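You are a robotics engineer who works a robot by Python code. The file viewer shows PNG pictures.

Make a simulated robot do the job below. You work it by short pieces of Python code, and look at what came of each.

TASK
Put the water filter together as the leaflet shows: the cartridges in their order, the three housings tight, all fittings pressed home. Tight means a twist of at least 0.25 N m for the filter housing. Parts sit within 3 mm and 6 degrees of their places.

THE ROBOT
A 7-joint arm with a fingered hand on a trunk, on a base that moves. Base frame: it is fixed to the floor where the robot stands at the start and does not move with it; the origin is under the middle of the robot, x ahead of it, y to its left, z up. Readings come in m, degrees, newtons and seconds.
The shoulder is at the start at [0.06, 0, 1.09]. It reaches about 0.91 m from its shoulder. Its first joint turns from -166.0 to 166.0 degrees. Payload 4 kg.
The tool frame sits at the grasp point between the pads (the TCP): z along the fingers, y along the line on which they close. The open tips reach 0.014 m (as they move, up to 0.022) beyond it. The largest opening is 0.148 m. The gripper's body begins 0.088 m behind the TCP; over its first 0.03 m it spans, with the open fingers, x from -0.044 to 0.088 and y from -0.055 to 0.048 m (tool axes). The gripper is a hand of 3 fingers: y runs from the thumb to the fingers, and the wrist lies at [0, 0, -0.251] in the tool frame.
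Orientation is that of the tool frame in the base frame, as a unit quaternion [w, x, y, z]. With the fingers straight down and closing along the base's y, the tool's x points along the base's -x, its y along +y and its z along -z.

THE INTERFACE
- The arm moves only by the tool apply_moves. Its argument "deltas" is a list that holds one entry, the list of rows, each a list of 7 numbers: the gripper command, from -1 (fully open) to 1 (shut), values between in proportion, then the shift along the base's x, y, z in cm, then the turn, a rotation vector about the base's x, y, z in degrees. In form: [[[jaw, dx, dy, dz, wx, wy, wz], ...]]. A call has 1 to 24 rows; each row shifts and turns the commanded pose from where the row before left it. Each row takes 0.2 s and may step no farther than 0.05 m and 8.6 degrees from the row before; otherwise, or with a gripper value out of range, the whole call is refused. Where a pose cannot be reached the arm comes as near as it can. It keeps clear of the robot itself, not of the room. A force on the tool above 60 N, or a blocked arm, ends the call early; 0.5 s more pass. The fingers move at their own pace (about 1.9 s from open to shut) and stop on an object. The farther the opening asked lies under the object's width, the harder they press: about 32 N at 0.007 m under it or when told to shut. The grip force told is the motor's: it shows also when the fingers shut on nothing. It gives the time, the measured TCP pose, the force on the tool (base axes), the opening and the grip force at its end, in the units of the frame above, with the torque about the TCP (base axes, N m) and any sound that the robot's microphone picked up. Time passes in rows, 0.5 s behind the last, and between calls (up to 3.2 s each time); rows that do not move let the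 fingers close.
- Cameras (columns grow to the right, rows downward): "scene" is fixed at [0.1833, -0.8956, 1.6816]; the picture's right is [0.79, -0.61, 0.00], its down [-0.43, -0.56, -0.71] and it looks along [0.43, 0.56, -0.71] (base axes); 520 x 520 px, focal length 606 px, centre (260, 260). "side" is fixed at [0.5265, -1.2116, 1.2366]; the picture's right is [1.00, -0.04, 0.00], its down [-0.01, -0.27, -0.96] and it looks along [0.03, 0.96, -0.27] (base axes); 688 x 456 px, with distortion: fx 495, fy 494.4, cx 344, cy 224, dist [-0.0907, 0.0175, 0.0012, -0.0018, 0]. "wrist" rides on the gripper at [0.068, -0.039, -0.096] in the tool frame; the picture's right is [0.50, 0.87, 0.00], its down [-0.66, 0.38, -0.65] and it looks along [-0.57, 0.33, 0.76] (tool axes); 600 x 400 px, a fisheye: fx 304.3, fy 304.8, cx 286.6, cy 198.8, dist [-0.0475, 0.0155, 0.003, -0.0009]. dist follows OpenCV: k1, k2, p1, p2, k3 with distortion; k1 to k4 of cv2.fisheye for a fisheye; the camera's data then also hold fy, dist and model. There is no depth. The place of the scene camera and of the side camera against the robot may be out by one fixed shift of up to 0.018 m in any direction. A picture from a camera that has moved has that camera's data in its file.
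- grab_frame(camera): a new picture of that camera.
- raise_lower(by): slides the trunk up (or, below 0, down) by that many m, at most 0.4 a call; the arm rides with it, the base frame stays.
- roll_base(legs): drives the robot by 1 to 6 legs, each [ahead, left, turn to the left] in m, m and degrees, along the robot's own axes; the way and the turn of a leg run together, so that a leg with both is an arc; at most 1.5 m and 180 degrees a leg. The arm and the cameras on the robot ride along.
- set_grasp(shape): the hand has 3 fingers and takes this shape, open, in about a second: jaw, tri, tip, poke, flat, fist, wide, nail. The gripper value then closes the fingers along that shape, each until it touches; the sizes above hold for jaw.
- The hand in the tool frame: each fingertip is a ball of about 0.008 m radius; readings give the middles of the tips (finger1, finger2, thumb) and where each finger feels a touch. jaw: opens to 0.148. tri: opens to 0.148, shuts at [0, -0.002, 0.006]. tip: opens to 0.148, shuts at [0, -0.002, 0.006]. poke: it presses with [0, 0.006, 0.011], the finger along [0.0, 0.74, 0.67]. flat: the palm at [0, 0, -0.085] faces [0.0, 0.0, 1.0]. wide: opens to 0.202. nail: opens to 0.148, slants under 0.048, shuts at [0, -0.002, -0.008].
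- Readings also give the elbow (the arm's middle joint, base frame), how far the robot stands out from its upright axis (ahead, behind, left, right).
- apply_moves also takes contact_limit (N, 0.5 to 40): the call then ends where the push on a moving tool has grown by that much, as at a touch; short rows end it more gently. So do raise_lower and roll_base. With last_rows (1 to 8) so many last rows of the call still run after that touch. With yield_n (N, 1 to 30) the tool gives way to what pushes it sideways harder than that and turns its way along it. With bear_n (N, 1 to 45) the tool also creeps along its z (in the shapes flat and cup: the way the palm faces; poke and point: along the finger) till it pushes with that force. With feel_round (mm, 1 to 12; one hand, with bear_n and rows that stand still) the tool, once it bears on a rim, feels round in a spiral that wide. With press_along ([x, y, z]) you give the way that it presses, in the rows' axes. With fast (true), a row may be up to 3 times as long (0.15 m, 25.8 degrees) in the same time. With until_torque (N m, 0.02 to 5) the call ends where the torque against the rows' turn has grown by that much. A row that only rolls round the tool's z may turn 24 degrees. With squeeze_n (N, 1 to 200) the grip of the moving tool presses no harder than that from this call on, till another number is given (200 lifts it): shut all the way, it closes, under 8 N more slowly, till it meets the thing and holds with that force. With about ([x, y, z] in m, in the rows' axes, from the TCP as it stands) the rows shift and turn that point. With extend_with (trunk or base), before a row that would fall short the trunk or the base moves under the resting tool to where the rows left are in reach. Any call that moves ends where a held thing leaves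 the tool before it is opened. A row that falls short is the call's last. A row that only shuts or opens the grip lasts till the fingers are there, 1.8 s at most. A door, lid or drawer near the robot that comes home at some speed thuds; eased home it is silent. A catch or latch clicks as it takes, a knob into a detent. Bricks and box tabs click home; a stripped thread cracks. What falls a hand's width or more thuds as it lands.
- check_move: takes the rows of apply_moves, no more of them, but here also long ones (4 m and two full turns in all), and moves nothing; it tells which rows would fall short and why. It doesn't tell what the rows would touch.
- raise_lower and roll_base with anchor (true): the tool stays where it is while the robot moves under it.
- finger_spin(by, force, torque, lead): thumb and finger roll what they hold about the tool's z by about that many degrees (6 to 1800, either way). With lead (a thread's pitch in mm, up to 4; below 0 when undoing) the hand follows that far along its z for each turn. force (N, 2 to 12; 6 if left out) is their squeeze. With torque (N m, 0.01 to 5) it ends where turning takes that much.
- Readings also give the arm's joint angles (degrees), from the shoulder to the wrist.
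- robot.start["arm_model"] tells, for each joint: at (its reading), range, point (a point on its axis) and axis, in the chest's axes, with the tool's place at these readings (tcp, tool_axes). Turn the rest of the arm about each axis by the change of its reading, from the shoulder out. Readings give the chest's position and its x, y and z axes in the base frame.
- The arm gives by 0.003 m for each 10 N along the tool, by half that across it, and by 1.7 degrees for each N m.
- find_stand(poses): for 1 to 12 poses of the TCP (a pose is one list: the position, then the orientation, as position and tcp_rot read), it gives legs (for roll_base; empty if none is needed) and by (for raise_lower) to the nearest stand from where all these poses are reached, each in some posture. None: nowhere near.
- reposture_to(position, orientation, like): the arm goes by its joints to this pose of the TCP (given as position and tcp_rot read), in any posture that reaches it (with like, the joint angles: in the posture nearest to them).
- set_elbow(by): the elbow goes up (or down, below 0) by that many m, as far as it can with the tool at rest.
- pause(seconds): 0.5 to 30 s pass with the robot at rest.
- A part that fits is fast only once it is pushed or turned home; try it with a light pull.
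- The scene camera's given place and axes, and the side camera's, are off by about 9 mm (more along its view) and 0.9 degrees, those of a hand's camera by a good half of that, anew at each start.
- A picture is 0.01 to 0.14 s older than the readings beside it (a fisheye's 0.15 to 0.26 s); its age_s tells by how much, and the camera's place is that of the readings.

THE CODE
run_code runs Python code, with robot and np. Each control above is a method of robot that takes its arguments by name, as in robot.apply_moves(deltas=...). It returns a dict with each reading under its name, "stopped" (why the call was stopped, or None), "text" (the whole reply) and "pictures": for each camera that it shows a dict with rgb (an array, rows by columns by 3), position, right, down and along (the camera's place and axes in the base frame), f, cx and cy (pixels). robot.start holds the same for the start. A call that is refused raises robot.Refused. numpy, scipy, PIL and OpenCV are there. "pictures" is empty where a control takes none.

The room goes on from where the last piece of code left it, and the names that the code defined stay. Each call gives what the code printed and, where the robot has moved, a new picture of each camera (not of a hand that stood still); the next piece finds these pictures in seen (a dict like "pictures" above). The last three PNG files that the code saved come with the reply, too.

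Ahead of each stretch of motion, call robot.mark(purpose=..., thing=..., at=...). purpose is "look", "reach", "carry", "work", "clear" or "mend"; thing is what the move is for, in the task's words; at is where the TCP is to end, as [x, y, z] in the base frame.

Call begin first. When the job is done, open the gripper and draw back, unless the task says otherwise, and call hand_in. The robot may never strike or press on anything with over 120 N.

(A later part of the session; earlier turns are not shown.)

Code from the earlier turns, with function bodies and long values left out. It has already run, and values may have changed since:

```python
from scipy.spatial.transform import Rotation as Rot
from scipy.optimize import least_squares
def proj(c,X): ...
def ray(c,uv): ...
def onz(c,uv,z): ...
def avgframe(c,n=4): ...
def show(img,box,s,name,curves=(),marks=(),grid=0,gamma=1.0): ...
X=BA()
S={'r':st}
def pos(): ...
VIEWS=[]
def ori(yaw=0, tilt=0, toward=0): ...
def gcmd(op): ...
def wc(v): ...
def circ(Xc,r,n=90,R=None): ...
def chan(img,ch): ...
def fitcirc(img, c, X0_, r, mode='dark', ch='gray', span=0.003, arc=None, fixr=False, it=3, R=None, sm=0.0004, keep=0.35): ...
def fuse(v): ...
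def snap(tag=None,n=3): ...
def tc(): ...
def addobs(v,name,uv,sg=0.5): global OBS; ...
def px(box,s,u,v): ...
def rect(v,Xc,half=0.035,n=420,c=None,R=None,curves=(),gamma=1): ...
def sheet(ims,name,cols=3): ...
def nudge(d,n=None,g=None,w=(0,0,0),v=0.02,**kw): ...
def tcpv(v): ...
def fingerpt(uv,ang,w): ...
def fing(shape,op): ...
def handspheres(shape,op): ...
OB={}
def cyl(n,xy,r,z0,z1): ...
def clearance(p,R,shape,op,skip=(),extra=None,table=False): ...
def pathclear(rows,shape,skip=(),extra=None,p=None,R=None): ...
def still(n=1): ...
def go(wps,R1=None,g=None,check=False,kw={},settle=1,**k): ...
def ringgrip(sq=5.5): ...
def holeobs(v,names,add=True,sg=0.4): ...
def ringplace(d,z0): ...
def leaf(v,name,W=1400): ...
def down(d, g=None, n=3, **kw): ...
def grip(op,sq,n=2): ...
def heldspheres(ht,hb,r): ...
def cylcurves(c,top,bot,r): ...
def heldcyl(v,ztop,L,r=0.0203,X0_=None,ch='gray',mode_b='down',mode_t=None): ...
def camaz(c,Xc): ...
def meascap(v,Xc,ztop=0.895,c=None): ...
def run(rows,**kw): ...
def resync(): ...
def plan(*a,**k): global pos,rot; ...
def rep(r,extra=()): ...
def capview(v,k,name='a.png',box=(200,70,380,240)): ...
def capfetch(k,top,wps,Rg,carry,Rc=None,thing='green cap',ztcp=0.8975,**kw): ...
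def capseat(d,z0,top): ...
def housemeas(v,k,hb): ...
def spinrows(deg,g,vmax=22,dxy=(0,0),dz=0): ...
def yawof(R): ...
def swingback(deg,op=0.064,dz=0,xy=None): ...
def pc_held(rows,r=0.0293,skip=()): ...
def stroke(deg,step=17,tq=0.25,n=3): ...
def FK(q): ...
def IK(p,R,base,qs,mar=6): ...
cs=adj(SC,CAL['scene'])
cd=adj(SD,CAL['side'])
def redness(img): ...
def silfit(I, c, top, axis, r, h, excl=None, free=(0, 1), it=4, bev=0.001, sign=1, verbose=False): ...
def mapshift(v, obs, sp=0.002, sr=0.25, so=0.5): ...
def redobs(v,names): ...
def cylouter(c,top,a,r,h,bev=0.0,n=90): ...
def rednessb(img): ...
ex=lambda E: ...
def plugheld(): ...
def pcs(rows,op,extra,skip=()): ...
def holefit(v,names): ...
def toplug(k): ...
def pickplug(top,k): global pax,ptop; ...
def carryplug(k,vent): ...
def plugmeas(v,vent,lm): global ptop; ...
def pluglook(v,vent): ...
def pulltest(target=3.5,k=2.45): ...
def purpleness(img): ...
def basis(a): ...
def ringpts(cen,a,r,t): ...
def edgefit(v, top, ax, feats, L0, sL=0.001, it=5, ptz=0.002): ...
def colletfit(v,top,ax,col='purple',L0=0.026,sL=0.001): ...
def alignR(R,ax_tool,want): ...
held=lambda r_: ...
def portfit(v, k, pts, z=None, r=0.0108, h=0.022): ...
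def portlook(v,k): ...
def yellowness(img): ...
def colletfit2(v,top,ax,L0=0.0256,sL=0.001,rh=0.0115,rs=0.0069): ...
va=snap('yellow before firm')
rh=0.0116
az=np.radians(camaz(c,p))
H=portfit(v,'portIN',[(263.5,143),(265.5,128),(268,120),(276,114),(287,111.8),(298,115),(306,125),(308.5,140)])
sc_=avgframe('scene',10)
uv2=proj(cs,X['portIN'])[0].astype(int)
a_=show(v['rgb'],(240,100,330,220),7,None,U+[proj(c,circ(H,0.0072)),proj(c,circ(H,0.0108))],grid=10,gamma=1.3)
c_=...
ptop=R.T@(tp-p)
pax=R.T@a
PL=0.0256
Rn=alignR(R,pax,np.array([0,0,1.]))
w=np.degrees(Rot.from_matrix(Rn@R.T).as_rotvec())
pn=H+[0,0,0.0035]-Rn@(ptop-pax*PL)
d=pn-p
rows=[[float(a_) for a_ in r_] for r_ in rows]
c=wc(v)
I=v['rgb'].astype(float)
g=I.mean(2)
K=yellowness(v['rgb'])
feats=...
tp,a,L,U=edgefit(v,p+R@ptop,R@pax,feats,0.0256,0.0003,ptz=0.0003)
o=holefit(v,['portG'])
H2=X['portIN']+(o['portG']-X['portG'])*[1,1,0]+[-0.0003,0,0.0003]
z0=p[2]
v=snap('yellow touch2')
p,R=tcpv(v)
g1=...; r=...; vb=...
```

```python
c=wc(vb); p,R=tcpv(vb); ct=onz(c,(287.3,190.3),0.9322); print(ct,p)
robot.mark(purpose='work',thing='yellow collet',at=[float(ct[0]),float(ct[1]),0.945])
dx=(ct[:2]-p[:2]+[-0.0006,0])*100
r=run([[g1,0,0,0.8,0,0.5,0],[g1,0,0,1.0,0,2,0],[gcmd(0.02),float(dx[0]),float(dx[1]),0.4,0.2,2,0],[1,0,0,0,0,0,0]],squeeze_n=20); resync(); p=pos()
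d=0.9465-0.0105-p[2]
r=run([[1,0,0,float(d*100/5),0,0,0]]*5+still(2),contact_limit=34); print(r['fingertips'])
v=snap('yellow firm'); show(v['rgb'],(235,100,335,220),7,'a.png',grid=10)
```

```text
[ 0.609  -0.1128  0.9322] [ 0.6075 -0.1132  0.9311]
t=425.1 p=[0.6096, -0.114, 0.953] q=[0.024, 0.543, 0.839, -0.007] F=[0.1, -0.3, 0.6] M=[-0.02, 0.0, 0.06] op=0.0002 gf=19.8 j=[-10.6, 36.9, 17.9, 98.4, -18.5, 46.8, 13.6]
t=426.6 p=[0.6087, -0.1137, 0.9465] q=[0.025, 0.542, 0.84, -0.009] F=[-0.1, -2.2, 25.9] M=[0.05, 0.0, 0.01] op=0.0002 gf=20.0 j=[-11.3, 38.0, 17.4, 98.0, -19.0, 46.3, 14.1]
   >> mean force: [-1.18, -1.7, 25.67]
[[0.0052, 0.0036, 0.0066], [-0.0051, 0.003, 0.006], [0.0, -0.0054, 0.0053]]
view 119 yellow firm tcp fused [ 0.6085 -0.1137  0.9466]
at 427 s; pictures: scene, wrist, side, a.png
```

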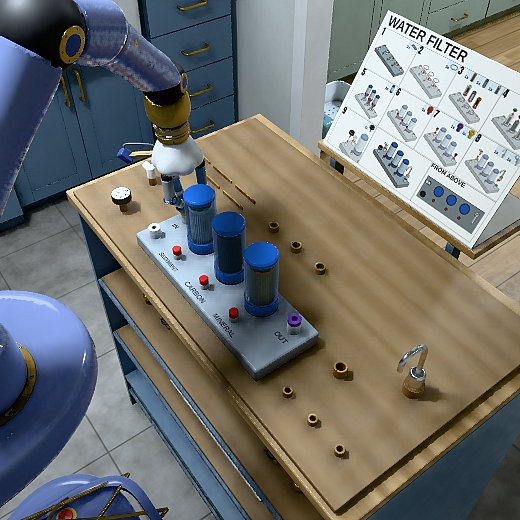

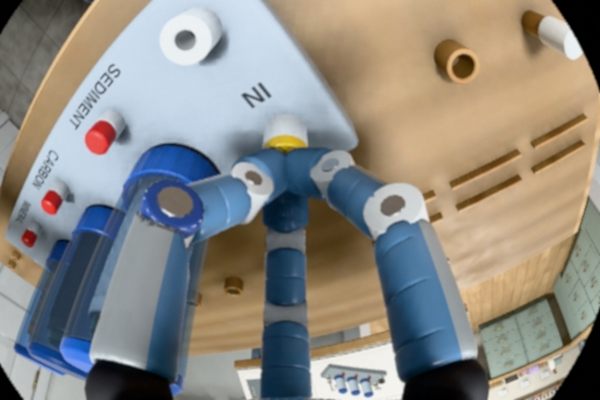

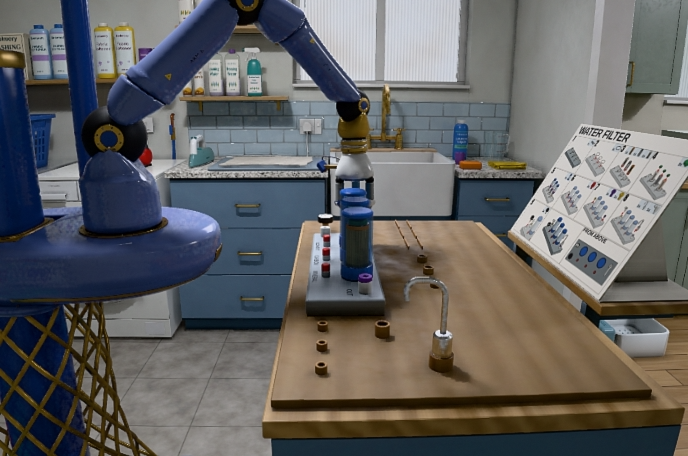

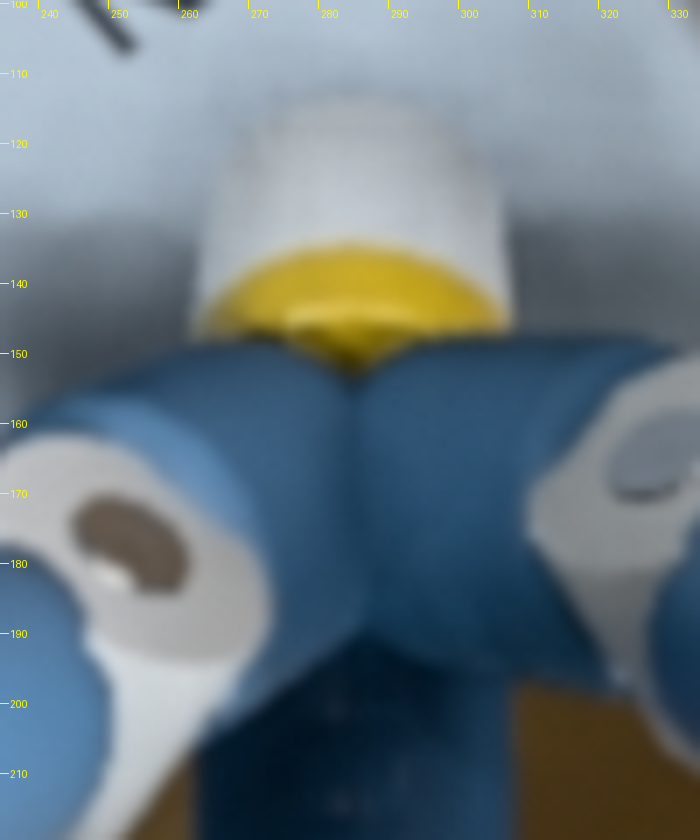

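```python
cyl('portIN',X['portIN'],0.011,0.902,0.933)
ims=[]
for i in(110,111):
    vv=VIEWS[i]; c=wc(vv); uv=proj(c,X['elbow'])[0].astype(int); print(uv)
    ims.append(show(vv['rgb'],(uv[0]-60,uv[1]-70,uv[0]+70,uv[1]+35),7,None,[],marks=proj(c,X['elbow']),grid=10,gamma=2.0))
sheet(ims,'a.png',2); print(X['elbow'],X['gauge'])
sc_=avgframe('scene',12); uv2=proj(cs,X['elbow'])[0].astype(int)
s0=robot.start['pictures']['scene']['rgb']; sd0=robot.start['pictures']['side']['rgb']; uv3=proj(cd,X['elbow'])[0].astype(int)
sheet([show(s0,(uv2[0]-18,uv2[1]-14,uv2[0]+18,uv2[1]+26),18,None,grid=10),show(sd0,(uv3[0]-15,uv3[1]-10,uv3[0]+15,uv3[1]+26),20,None,grid=10)],'b.png',2)
```

```text
[435 111]
[461 139]
[0.632  0.0624 0.9164] [0.5409 0.0219 0.9169]
at 427 s; pictures: a.png, b.png
```

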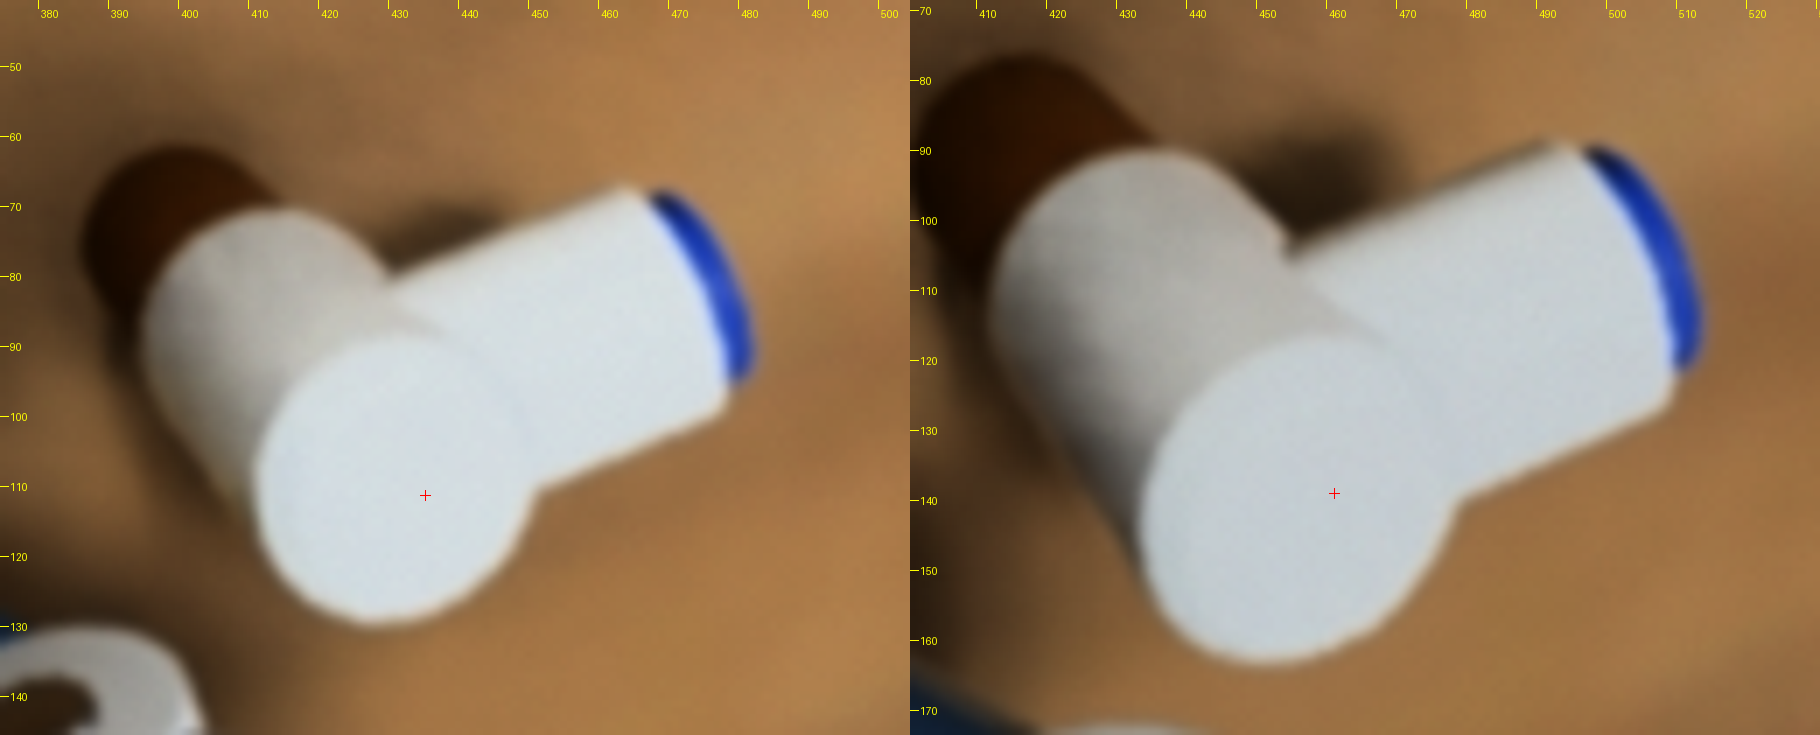

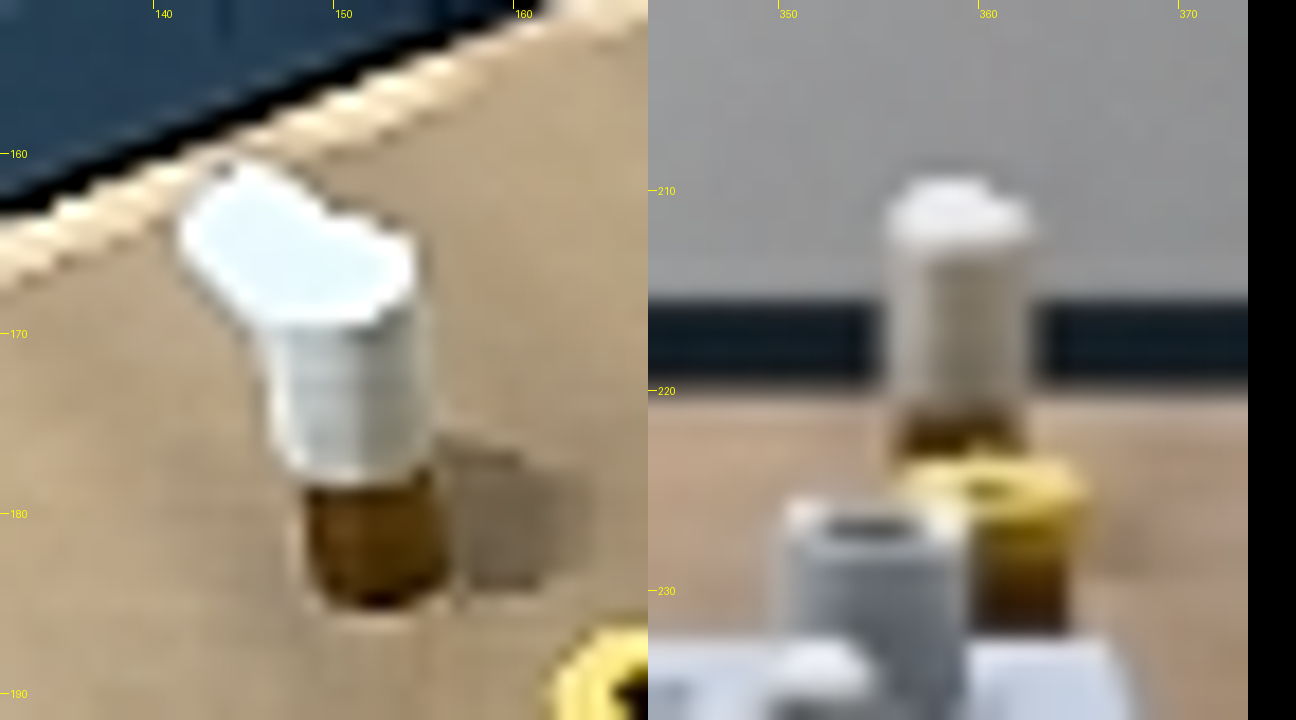

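```python
def dcurve(U,q):
    A=U;B=np.roll(U,-1,0); q=np.array(q,float)
    t=np.clip(((q-A)*(B-A)).sum(1)/(((B-A)**2).sum(1)+1e-12),0,1); dd=np.linalg.norm(A+t[:,None]*(B-A)-q,axis=1); j=dd.argmin()
    return dd[j]*np.sign(((q-A[j])*(A[j]-U.mean(0))).sum()+1e-12)
TT=np.arange(0,360,3.)
def hring(cen,a,r):
    a=np.array(a,float); u=np.array([0,0,1.]); u=u-a*(u@a); u/=np.linalg.norm(u); w=np.cross(a,u); t=np.radians(TT); return cen+r*(np.cos(t)[:,None]*u+np.sin(t)[:,None]*w)
def dtang(c,P0,a,r,q):
    d=ray(c,q); d=d[-1] if isinstance(d,tuple) else d; d=np.ravel(d); n=np.cross(d,a); n/=np.linalg.norm(n); dist=abs((P0-c['position'])@n)
    return (dist-r)/np.linalg.norm(P0-c['position'])*304
EO={110:dict(top=[(410.9,109.1),(428.8,130.1),(431.6,88.4),(450.9,110.8),(443.1,124.8),(415.9,123.4)],bot=[(414.5,70.2),(394.8,88.4),(400.2,76.2),(424.5,74.1)],noz=[(430.2,80.2),(463.1,67.2),(450.9,110.8),(477.6,99.1)],end=[(473.1,78.4)],blue=[(479.5,80.5)],hold=[(400.2,60.9),(385.9,75.5)]),
    111:dict(top=[(433.4,144.2),(451.2,163.4),(460.5,116.4),(479.1,139.9),(469.1,155.6)],bot=[(435.5,89.6),(411.9,114.2),(419.1,97.1)],noz=[(454.8,104.2),(491.9,88.8),(479.1,139.9),(508.4,126.8)],end=[(505.5,105)],blue=[(511.8,106)],hold=[(417.6,76.2)])}
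def emodel(x):
    cx,cy,zt,zb,rb,ph,zn,rn,Ln,Lb,rh_=x[:11]; a=np.array([np.cos(np.radians(ph)),np.sin(np.radians(ph)),0]); return cx,cy,zt,zb,rb,a,zn,rn,Ln,Lb,rh_
def eres(x):
    cx,cy,zt,zb,rb,a,zn,rn,Ln,Lb,rh_=emodel(x); out=[]
    for n,(i,o) in enumerate(EO.items()):
        c=dict(wc(VIEWS[i])); c['position']=c['position']+x[11+3*n:14+3*n]
        out+=[dcurve(proj(c,ringpts(np.array([cx,cy,zt]),[0,0,1],rb,TT)),q) for q in o['top']]
        out+=[dcurve(proj(c,ringpts(np.array([cx,cy,zb]),[0,0,1],rb,TT)),q) for q in o['bot']]
        out+=[dcurve(proj(c,ringpts(np.array([cx,cy,0.8725]),[0,0,1],rh_,TT)),q) for q in o['hold']]
        N0=np.array([cx,cy,zn]); out+=[dtang(c,N0+a*0.015,a,rn,q) for q in o['noz']]
        out+=[dcurve(proj(c,hring(N0+a*Ln,a,rn)),q) for q in o['end']]+[dcurve(proj(c,hring(N0+a*Lb,a,rn*0.8)),q) for q in o['blue']]
    out+=list((proj(cs,np.array([cx,cy,zt]))[0]-[150.2,166.4])*1.0)
    return np.r_[np.array(out)/0.5,x[11:]/0.001,(rh_-0.008)/0.0003]
x0=np.r_[0.632,0.0624,0.9164,0.892,0.009,90,0.908,0.008,0.026,0.029,0.008,np.zeros(6)]
o=least_squares(eres,x0,x_scale=np.r_[[.001]*5,1,[.001]*11]); EX=o.x; print(np.round(o.x,4),np.round(np.abs(o.fun).max(),1))
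cx,cy,zt,zb,rb,a,zn,rn,Ln,Lb,rh_=emodel(EX)
c=dict(wc(VIEWS[111])); c['position']=c['position']+EX[14:17]; N0=np.array([cx,cy,zn])
show(VIEWS[111]['rgb'],(401,69,531,174),8,'a.png',[proj(c,ringpts(np.array([cx,cy,z]),[0,0,1],rb,TT)) for z in(zt,zb)]+[proj(c,hring(N0+a*Ln,a,rn)),proj(c,hring(N0+a*Lb,a,rn*.8)),proj(c,hring(N0+a*0.009,a,rn))],gamma=2)
```

```text
[ 0.6315  0.0611  0.9164  0.8933  0.0096 89.3406  0.9089  0.0078  0.0304  0.0324  0.008   0.     -0.0003  0.0013  0.0003  0.0005 -0.0011] 1.7
at 427 s; pictures: a.png
```

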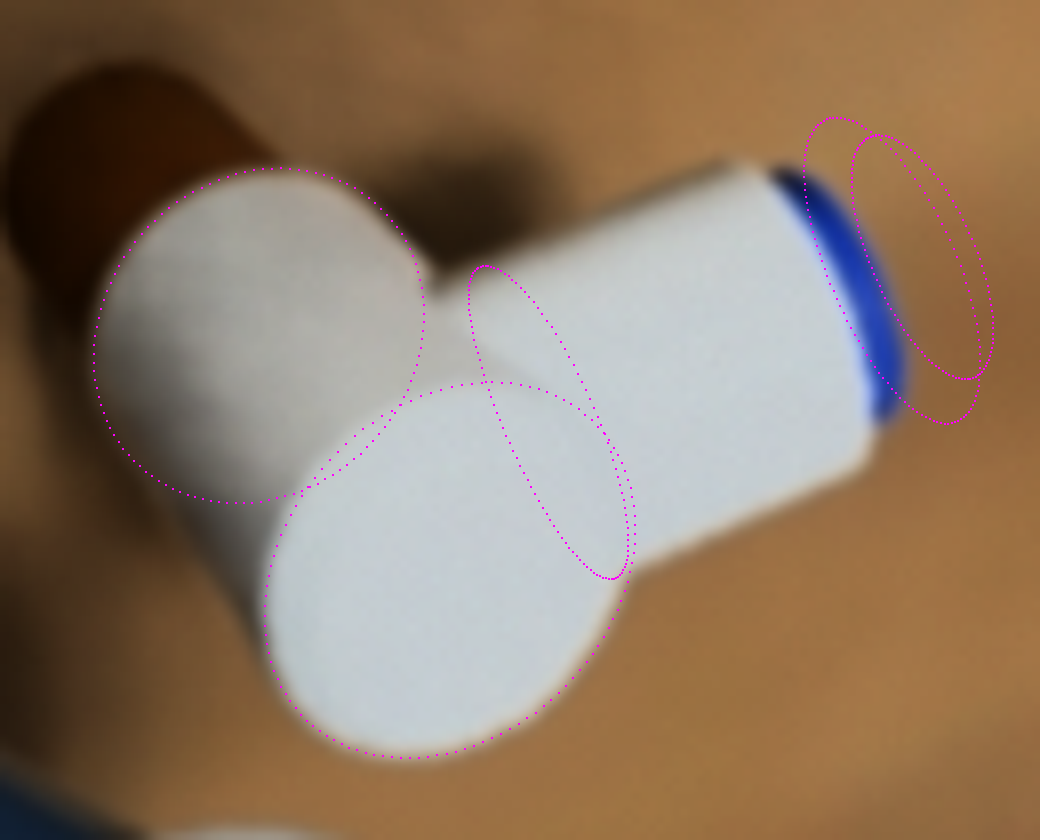

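```python
EL=np.array([0.6315,0.0611,0.9164])
robot.mark(purpose='clear',thing='yellow collet',at=[0.61,-0.11,0.97])
r=run([[1,0,0,0.7,0,0,0],[1,0,0,1.0,0,0,0]]); resync(); p=pos()
robot.mark(purpose='reach',thing='inlet elbow',at=[0.6315,0.0611,0.9145])
Re=ori(-60.7); hov=np.r_[EL[:2],0.940]
rows=plan([p+[0.001,0.006,0.016],[0.62,-0.04,0.978],hov+[-0.002,-0.016,0.02],hov],Re,gcmd(0.064),gspan=(0.1,0.8))
print(len(rows),pathclear(rows,'tip',skip=('portIN',)))
r=run(rows+[[rows[-1][0],0,0,0,0,0,0]])
v=snap('elbow hover'); c=wc(v); p,R=tcpv(v); print(p,v['tips'])
def elbowcurves(c,top,ph,ax=np.array([0,0,1.]),stem=False):
    a=np.array([np.cos(np.radians(ph)),np.sin(np.radians(ph)),0]); a=a-ax*(a@ax); N0=top-ax*0.0075
    cv=[proj(c,ringpts(top,ax,0.0093,TT)),proj(c,ringpts(top-ax*0.023,ax,0.0093,TT)),proj(c,hring(N0+a*0.024,a,0.0076)),proj(c,hring(N0+a*0.026,a,0.0062))]
    if stem: cv.append(proj(c,ringpts(top-ax*0.043,ax,0.0043,TT)))
    return cv
show(v['rgb'],(240,90,380,210),8,'a.png',elbowcurves(c,EL,89.3),grid=10,gamma=2)
```

```text
t=427.5 p=[0.6093, -0.1139, 0.9542] q=[0.024, 0.542, 0.84, -0.01] F=[0.6, -0.2, -0.4] M=[-0.01, -0.03, 0.0] op=0.0002 gf=20.2 j=[-11.1, 37.2, 17.7, 97.8, -18.5, 47.5, 13.7]
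8 (0.0142, 'elbow', 'f12', 7)
t=429.6 p=[0.6309, 0.0612, 0.9383] q=[-0.001, 0.507, 0.862, -0.002] F=[0.2, 0.2, 0.2] M=[-0.01, -0.01, -0.02] op=0.0645 gf=0.1 j=[-27.5, 56.0, 19.2, 64.8, -17.9, 62.2, 18.2]
view 120 elbow hover tcp fused [0.6306 0.0606 0.9383]
[0.6306 0.0606 0.9383] [[ 0.0346  0.0205  0.0058]
 [-0.0355  0.0193  0.005 ]
 [ 0.     -0.0407  0.0055]]
at 430 s; pictures: scene, wrist, side, a.png
```

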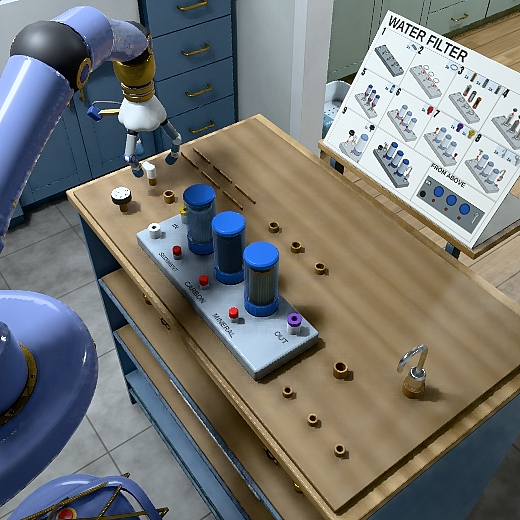

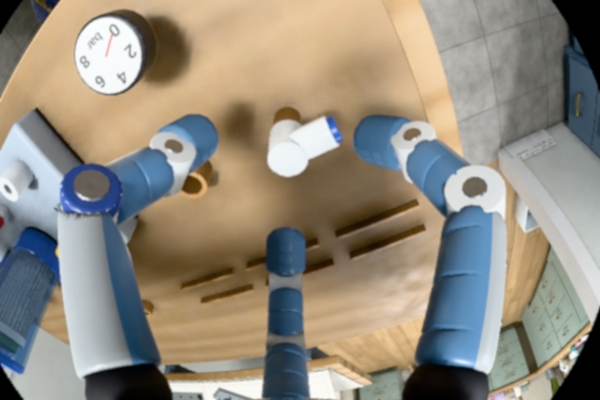

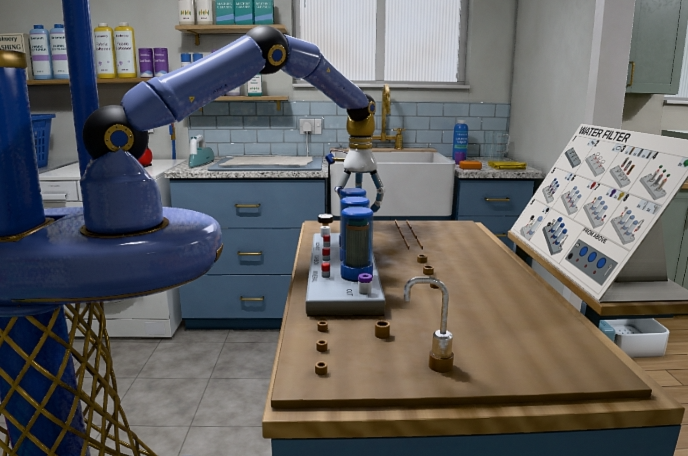

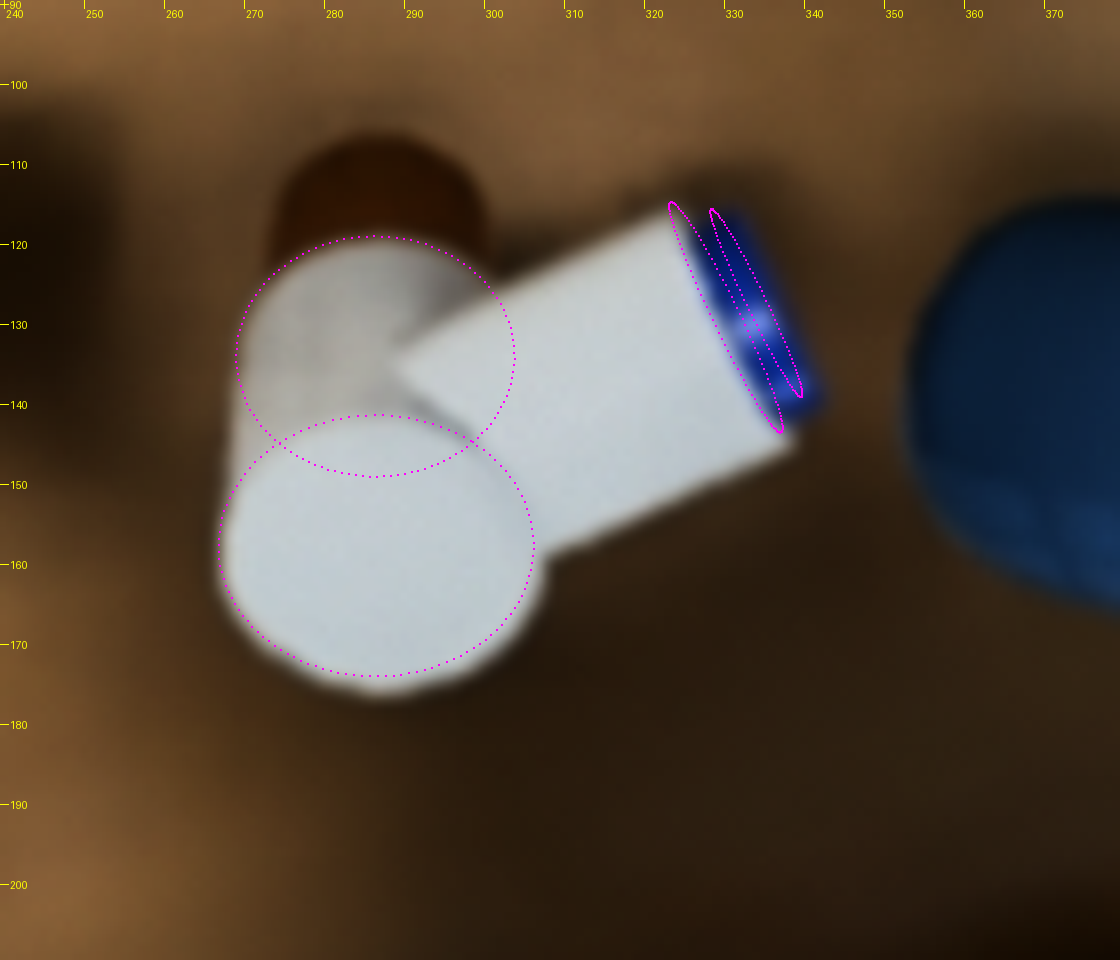

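```python
tgt=np.array([0.6321,0.0608,0.9147]); g1=gcmd(0.063)
r=run(down(tgt-p,g1,3)+[[g1,0,0,0,0,0,0]])
v=snap('elbow around'); print(tcpv(v)[0])
r=run([[1,0,0,0,0,0,0]]*2,squeeze_n=6); print(r['fingertips'])
vb=snap('elbow soft')
sheet([show(vv['rgb'],(230,110,390,240),6,None,elbowcurves(wc(vv),EL+[0.0007,-0.0002,0],89.3),grid=10,gamma=1.5) for vv in(v,vb)],'a.png',2)
```

```text
t=430.6 p=[0.6319, 0.06, 0.9153] q=[-0.001, 0.507, 0.862, -0.002] F=[0.0, 0.3, 0.5] M=[0.01, 0.02, 0.04] op=0.0634 gf=0.2 j=[-27.7, 58.3, 18.6, 64.5, -18.3, 60.1, 18.2]
view 121 elbow around tcp fused [0.6323 0.06   0.9155]
[0.6323 0.06   0.9155]
t=432.9 p=[0.632, 0.0601, 0.9154] q=[-0.001, 0.507, 0.862, -0.002] F=[0.3, -0.2, 0.1] M=[0.04, -0.01, -0.02] op=0.0251 gf=4.3 j=[-27.7, 58.2, 18.7, 64.5, -18.3, 60.1, 18.2]
   >> mean force: [-0.08, 0.25, 0.07]
   >> touch: [[0.0237, 0.0134, 0.0057], [-0.0069, 0.0038, 0.006], [0.0003, -0.0093, 0.0056]]
[[0.0302, 0.0165, 0.0065], [-0.0129, 0.007, 0.0058], [0.0001, -0.0158, 0.0066]]
view 122 elbow soft tcp fused [0.6323 0.0601 0.9155]
at 433 s; pictures: scene, wrist, side, a.png
```

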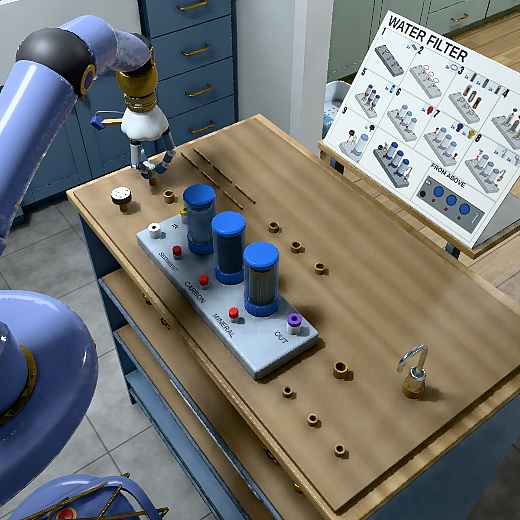

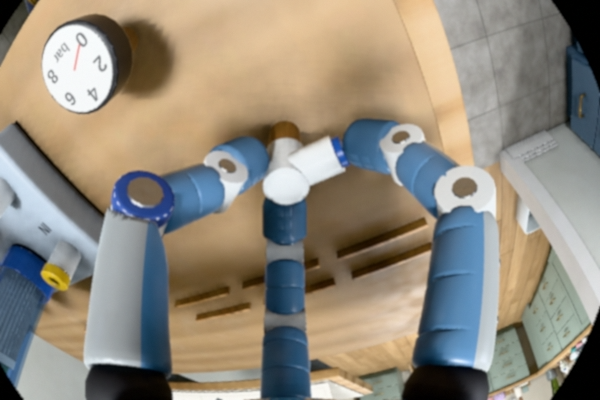

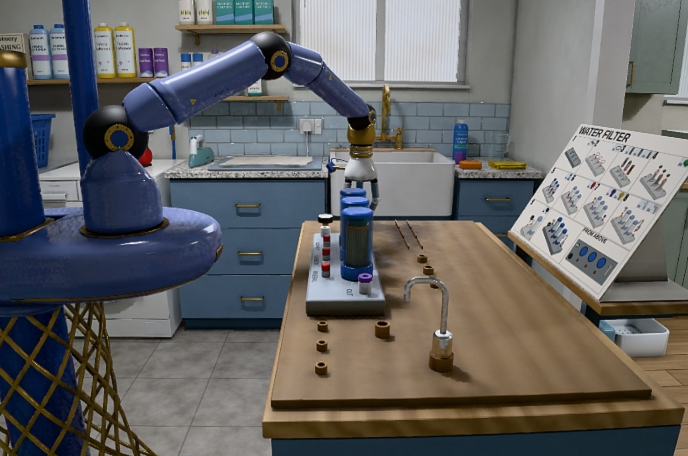

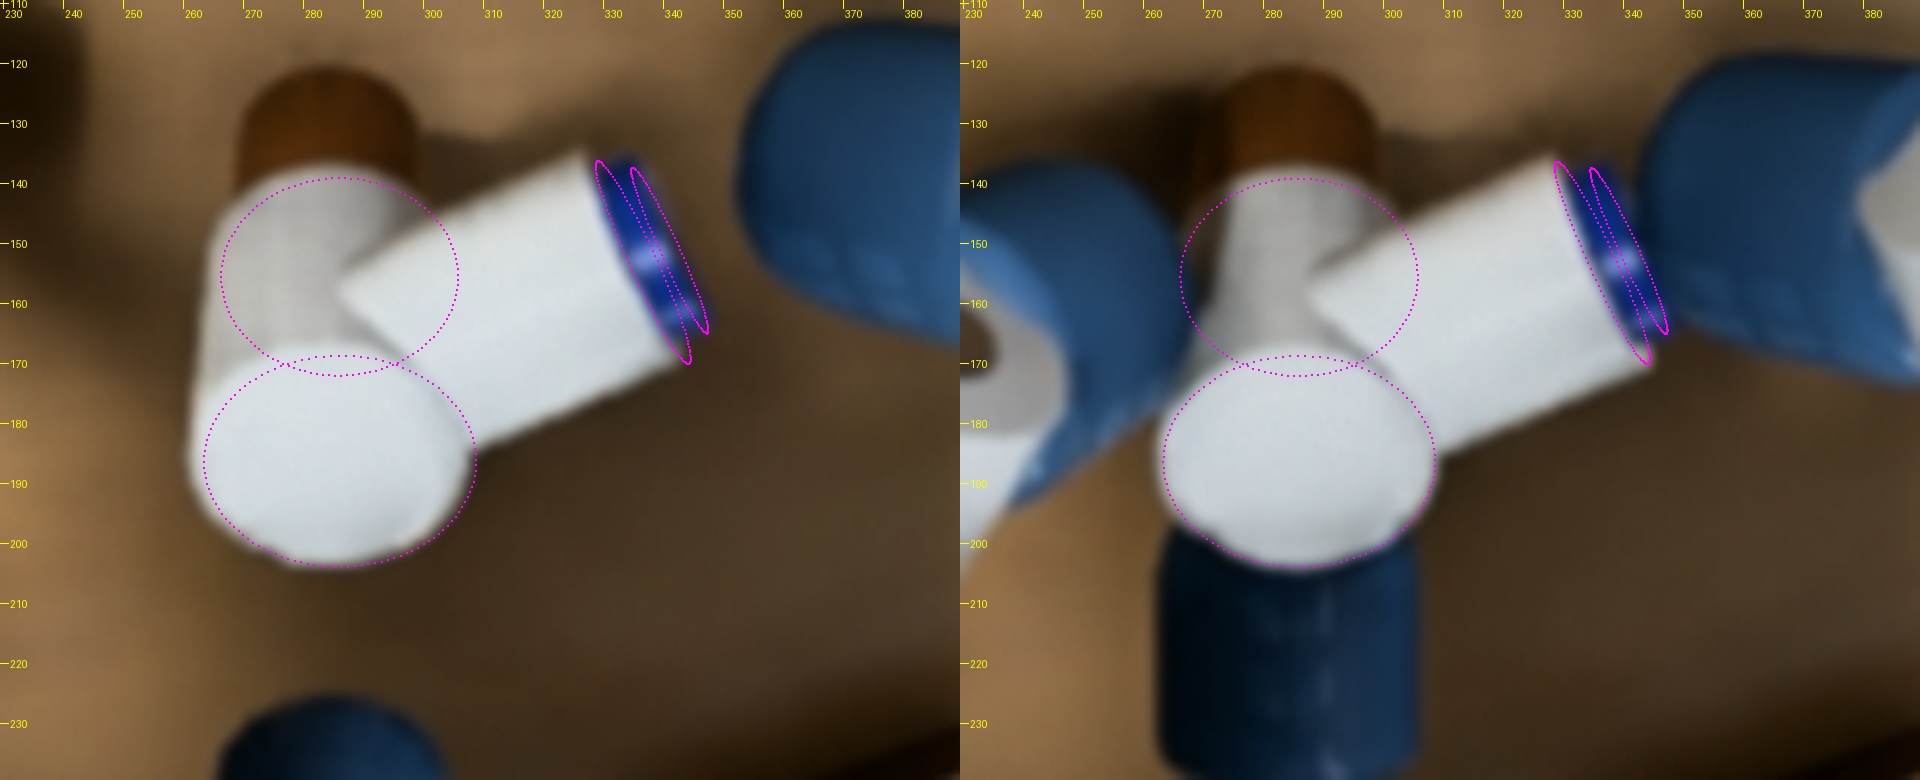

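```python
r=run([[1,0,0,0,0,0,0]],squeeze_n=16); print(r['fingertips'])
robot.mark(purpose='carry',thing='inlet elbow',at=[0.6088,-0.1135,0.954])
OB.pop('elbow',None); cyl('hold_e',EL,0.008,0.872,0.894)
resync(); p=pos(); Re=ori(-60.9)
ptop=np.array([0,0,-0.0008]); pax=np.array([0,0,-1.]); PL=0.043
tgt=X['portIN']+[0.001,-0.001,0.0083+0.008]-Re@(ptop-pax*PL)
S['cp']=S['cp']+[0,0,0.012]
rows=[[1,0,0,0.4,0,0,0],[1,0,0,0.8,0,0,0]]+plan([p+[0,0,0.05],[0.626,0.015,0.993],tgt+[0.003,0.02,0.011],tgt],Re,1)
S['cp']=S['cp']-[0,0,0.012]
print(len(rows),tgt,pcs(rows,0.03,held(0.0045),skip=('hold_e',)))
r=run(rows+still(1)); print(r['fingertips'])
v=snap('elbow over IN'); p,R=tcpv(v); c=wc(v)
o=holefit(v,['portG']); H=X['portIN']+(o['portG']-X['portG'])*[1,1,0]+[-0.0003,0,0.0083]; print(H,p)
sc_=avgframe('scene',8); uv2=proj(cs,X['portIN'])[0].astype(int)
a_=show(v['rgb'],(245,85,360,215),8,None,elbowcurves(c,p+R@ptop,89.1,stem=True)+[proj(c,circ(H,0.0046)),proj(c,circ(H,0.011))],grid=10,gamma=1.5)
c_=show(sc_['rgb'],(uv2[0]-22,uv2[1]-35,uv2[0]+18,uv2[1]+15),18,None,[proj(cs,circ(X['portIN']+[0,0,0.008],0.011))],gamma=0.9,grid=10)
sheet([a_,c_],'a.png',2)
```

```text
t=433.5 p=[0.6318, 0.0601, 0.9153] q=[-0.001, 0.507, 0.862, -0.002] F=[-0.3, 0.0, -0.4] M=[-0.01, 0.04, -0.01] op=0.0242 gf=11.8 j=[-27.7, 58.2, 18.7, 64.5, -18.3, 60.1, 18.2]
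   >> mean force: [-0.12, -0.2, 0.08]
   >> touch: [[0.0237, 0.0145, 0.0067], [-0.0061, 0.0039, 0.0046], [0.0006, -0.0084, 0.0061]]
[[0.0296, 0.0169, 0.0055], [-0.0124, 0.0068, 0.0051], [-0.0002, -0.0151, 0.0062]]
10 [ 0.6089 -0.1142  0.9823] (0.0071, 'portIN', 'held', 9)
t=435.9 p=[0.6097, -0.1131, 0.9829] q=[0.002, 0.507, 0.862, 0.003] F=[-0.1, -0.3, -0.7] M=[-0.03, 0.01, 0.02] op=0.0243 gf=11.4 j=[-6.6, 35.1, 21.8, 96.3, -15.8, 51.4, 5.6]
   >> touch: [[0.0237, 0.0149, 0.0049], [-0.0067, 0.0051, 0.0046], [0.0004, -0.0084, 0.0055]]
[[0.0278, 0.0169, 0.0064], [-0.0124, 0.0068, 0.0051], [-0.0007, -0.014, 0.005]]
view 123 elbow over IN tcp fused [ 0.6096 -0.1128  0.9827]
portG [-0.1 -3.2  0. ] 0.1
[ 0.6075 -0.1164  0.9321] [ 0.6096 -0.1128  0.9827]
at 436 s; pictures: scene, wrist, side, a.png
```

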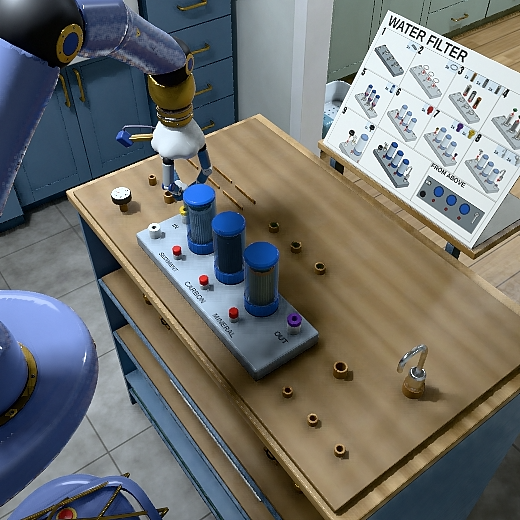

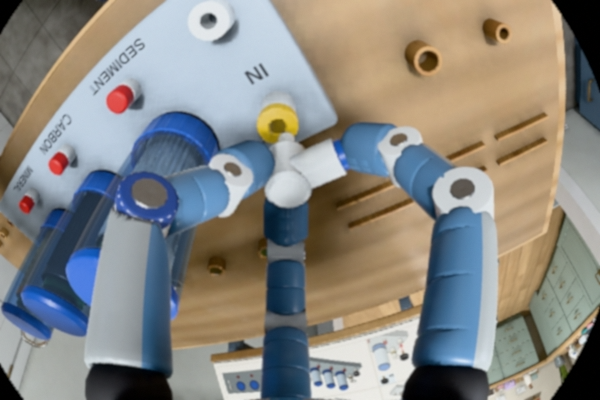

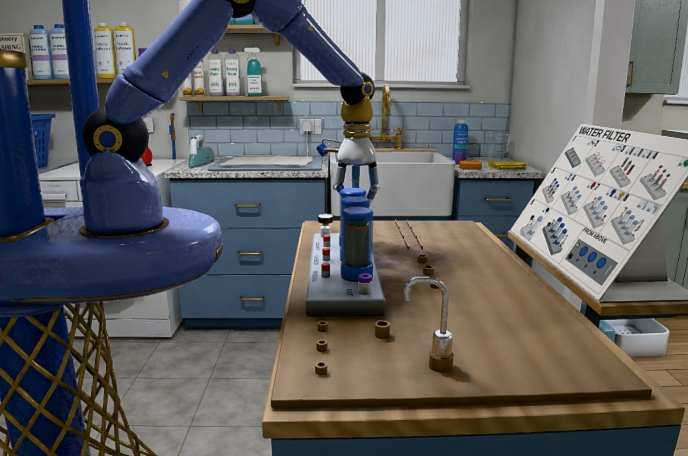

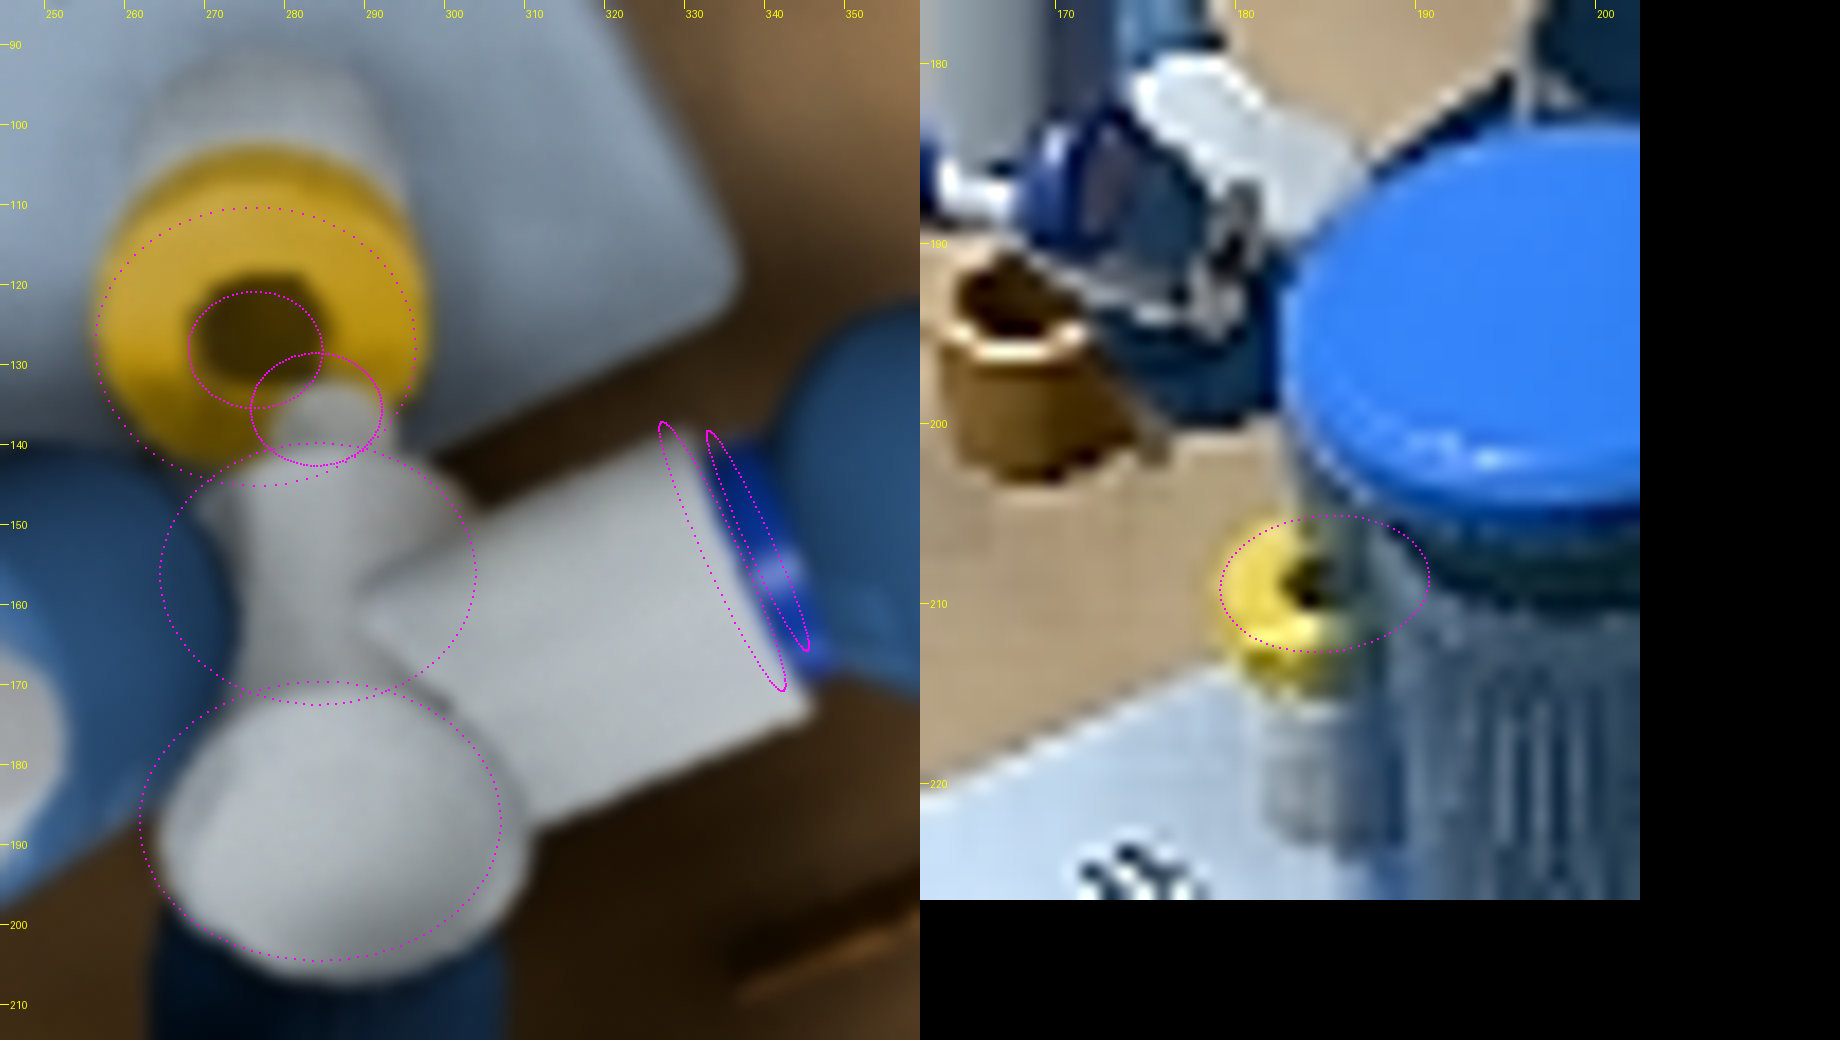

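```python
def elbowfit(v,o,top0,ph0=89.1,sz=0.0007):
    c=wc(v)
    def mod(x):
        top=top0+x[:3]*.001; ax=Rot.from_rotvec(np.radians([x[3],x[4],0])).apply([0,0,1.]); a=np.array([np.cos(np.radians(ph0+x[5])),np.sin(np.radians(ph0+x[5])),0]); a=a-ax*(a@ax); a/=np.linalg.norm(a); return top,ax,a
    def f(x):
        top,ax,a=mod(x); N0=top-ax*0.0075; out=[]
        out+=[dcurve(proj(c,ringpts(top,ax,0.0094,TT)),q) for q in o.get('top',[])]
        out+=[dcurve(proj(c,ringpts(top-ax*0.023,ax,0.0094,TT)),q) for q in o.get('bot',[])]
        out+=[dcurve(proj(c,ringpts(top-ax*(0.041+x[6]*.001),ax,0.0042,TT)),q) for q in o.get('stem',[])]
        out+=[dtang(c,N0+a*0.015,a,0.0078,q) for q in o.get('noz',[])]
        return np.r_[np.array(out)/0.5,x[2]*.001/sz,x[3:5]/2.5,x[6]/1.5]
    s=least_squares(f,np.zeros(7)); top,ax,a=mod(s.x); print('top',top,'tilt',np.round(s.x[3:5],1),'nozzle az',round(ph0+s.x[5],1),'L',round(41+s.x[6],1),'res',np.round(np.abs(s.fun[:-4]).max()*.5,1))
    return top,ax,ph0+s.x[5],0.041+s.x[6]*.001
o=dict(top=[(264.2,190),(287,207.2),(310.5,190),(285,170.3),(272,175.5),(300,204)],bot=[(269,148),(296,141.7),(302,146)],stem=[(286,131.8),(279,137),(293.5,138)],noz=[(304.5,148.3),(329.5,138.2),(310.5,188),(346,174)])
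top,ax,ph,L=elbowfit(v,o,p+R@np.array([0,0,-0.0012]))
h=fitcirc(v['rgb'],c,np.r_[H[:2],0.9323],0.0046,'up',span=0.002,arc=[(camaz(c,p)-110,camaz(c,p)+110)]); print(h[:3])
h2=fitcirc(np.dstack([np.clip(yellowness(v['rgb'])*600,0,255)]*3).astype(np.uint8),c,h[0],0.0112,'down',span=0.002,arc=[(camaz(c,p)+70,camaz(c,p)+140),(camaz(c,p)-140,camaz(c,p)-70)]); print(h2[:3])
tip=top-ax*L; print(tip,h[0]-tip)
```

```text
top [ 0.6093 -0.1113  0.9856] tilt [-0.3 -0. ] nozzle az 88.4 L 39.9 res 1.2
(array([ 0.6065, -0.1152,  0.9323]), np.float64(0.004620983548982807), np.float64(0.10839056060233698))
(array([ 0.6064, -0.1152,  0.9323]), np.float64(0.011387730080534031), np.float64(0.07610007139522215))
[ 0.6093 -0.1115  0.9457] [-0.0029 -0.0038 -0.0134]
at 436 s; pictures: none, as the robot has not moved
```

```python
r=run([[1,-0.22,-0.22,-0.3,0,0,0.4],[1,-0.11,-0.12,-0.45,0,0,0.3]]+still(1))
v=snap('elbow over IN 2'); p2,R2=tcpv(v); c=wc(v)
top0=np.array([0.6103,-0.1119,0.984]); ptop=R.T@(top0-p); pax=R.T@ax; PL=0.040; p,R=p2,R2
az=camaz(c,p)
h2=fitcirc(np.dstack([np.clip(yellowness(v['rgb'])*600,0,255)]*3).astype(np.uint8),c,np.r_[0.607,-0.115,0.9323],0.0113,'down',span=0.003,fixr=True,arc=[(az+60,az+110),(az-110,az-60)])
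h3=fitcirc(v['rgb'],c,h2[0],0.0046,'up',span=0.002,fixr=True,arc=[(az-70,az+70)]); tip=p+R@(ptop-pax*PL); print(h2[:3],h3[:3],tip,h3[0]-tip)
show(v['rgb'],(250,95,320,165),13,'a.png',[proj(c,circ(h3[0],0.0046)),proj(c,circ(h3[0],0.0112)),proj(c,circ(tip,0.0042))],grid=10,gamma=1.2)
```

```text
t=436.7 p=[0.6074, -0.1164, 0.9748] q=[0.001, 0.5, 0.866, 0.002] F=[-1.2, 1.0, -1.6] M=[0.03, -0.03, 0.01] op=0.0243 gf=11.3 j=[-6.3, 35.3, 21.7, 97.6, -16.2, 50.0, 4.9]
   >> touch: [[0.0243, 0.0145, 0.0052], [-0.0073, 0.0057, 0.0048], [0.0002, -0.0089, 0.0048]]
view 124 elbow over IN 2 tcp fused [ 0.6077 -0.1165  0.9746]
(array([ 0.6074, -0.1137,  0.9323]), 0.0113, np.float64(0.08588048238580316)) (array([ 0.6077, -0.114 ,  0.9323]), 0.0046, np.float64(0.006135312655454472)) [ 0.6083 -0.1159  0.9359] [-0.0006  0.002  -0.0036]
at 437 s; pictures: scene, wrist, side, a.png
```

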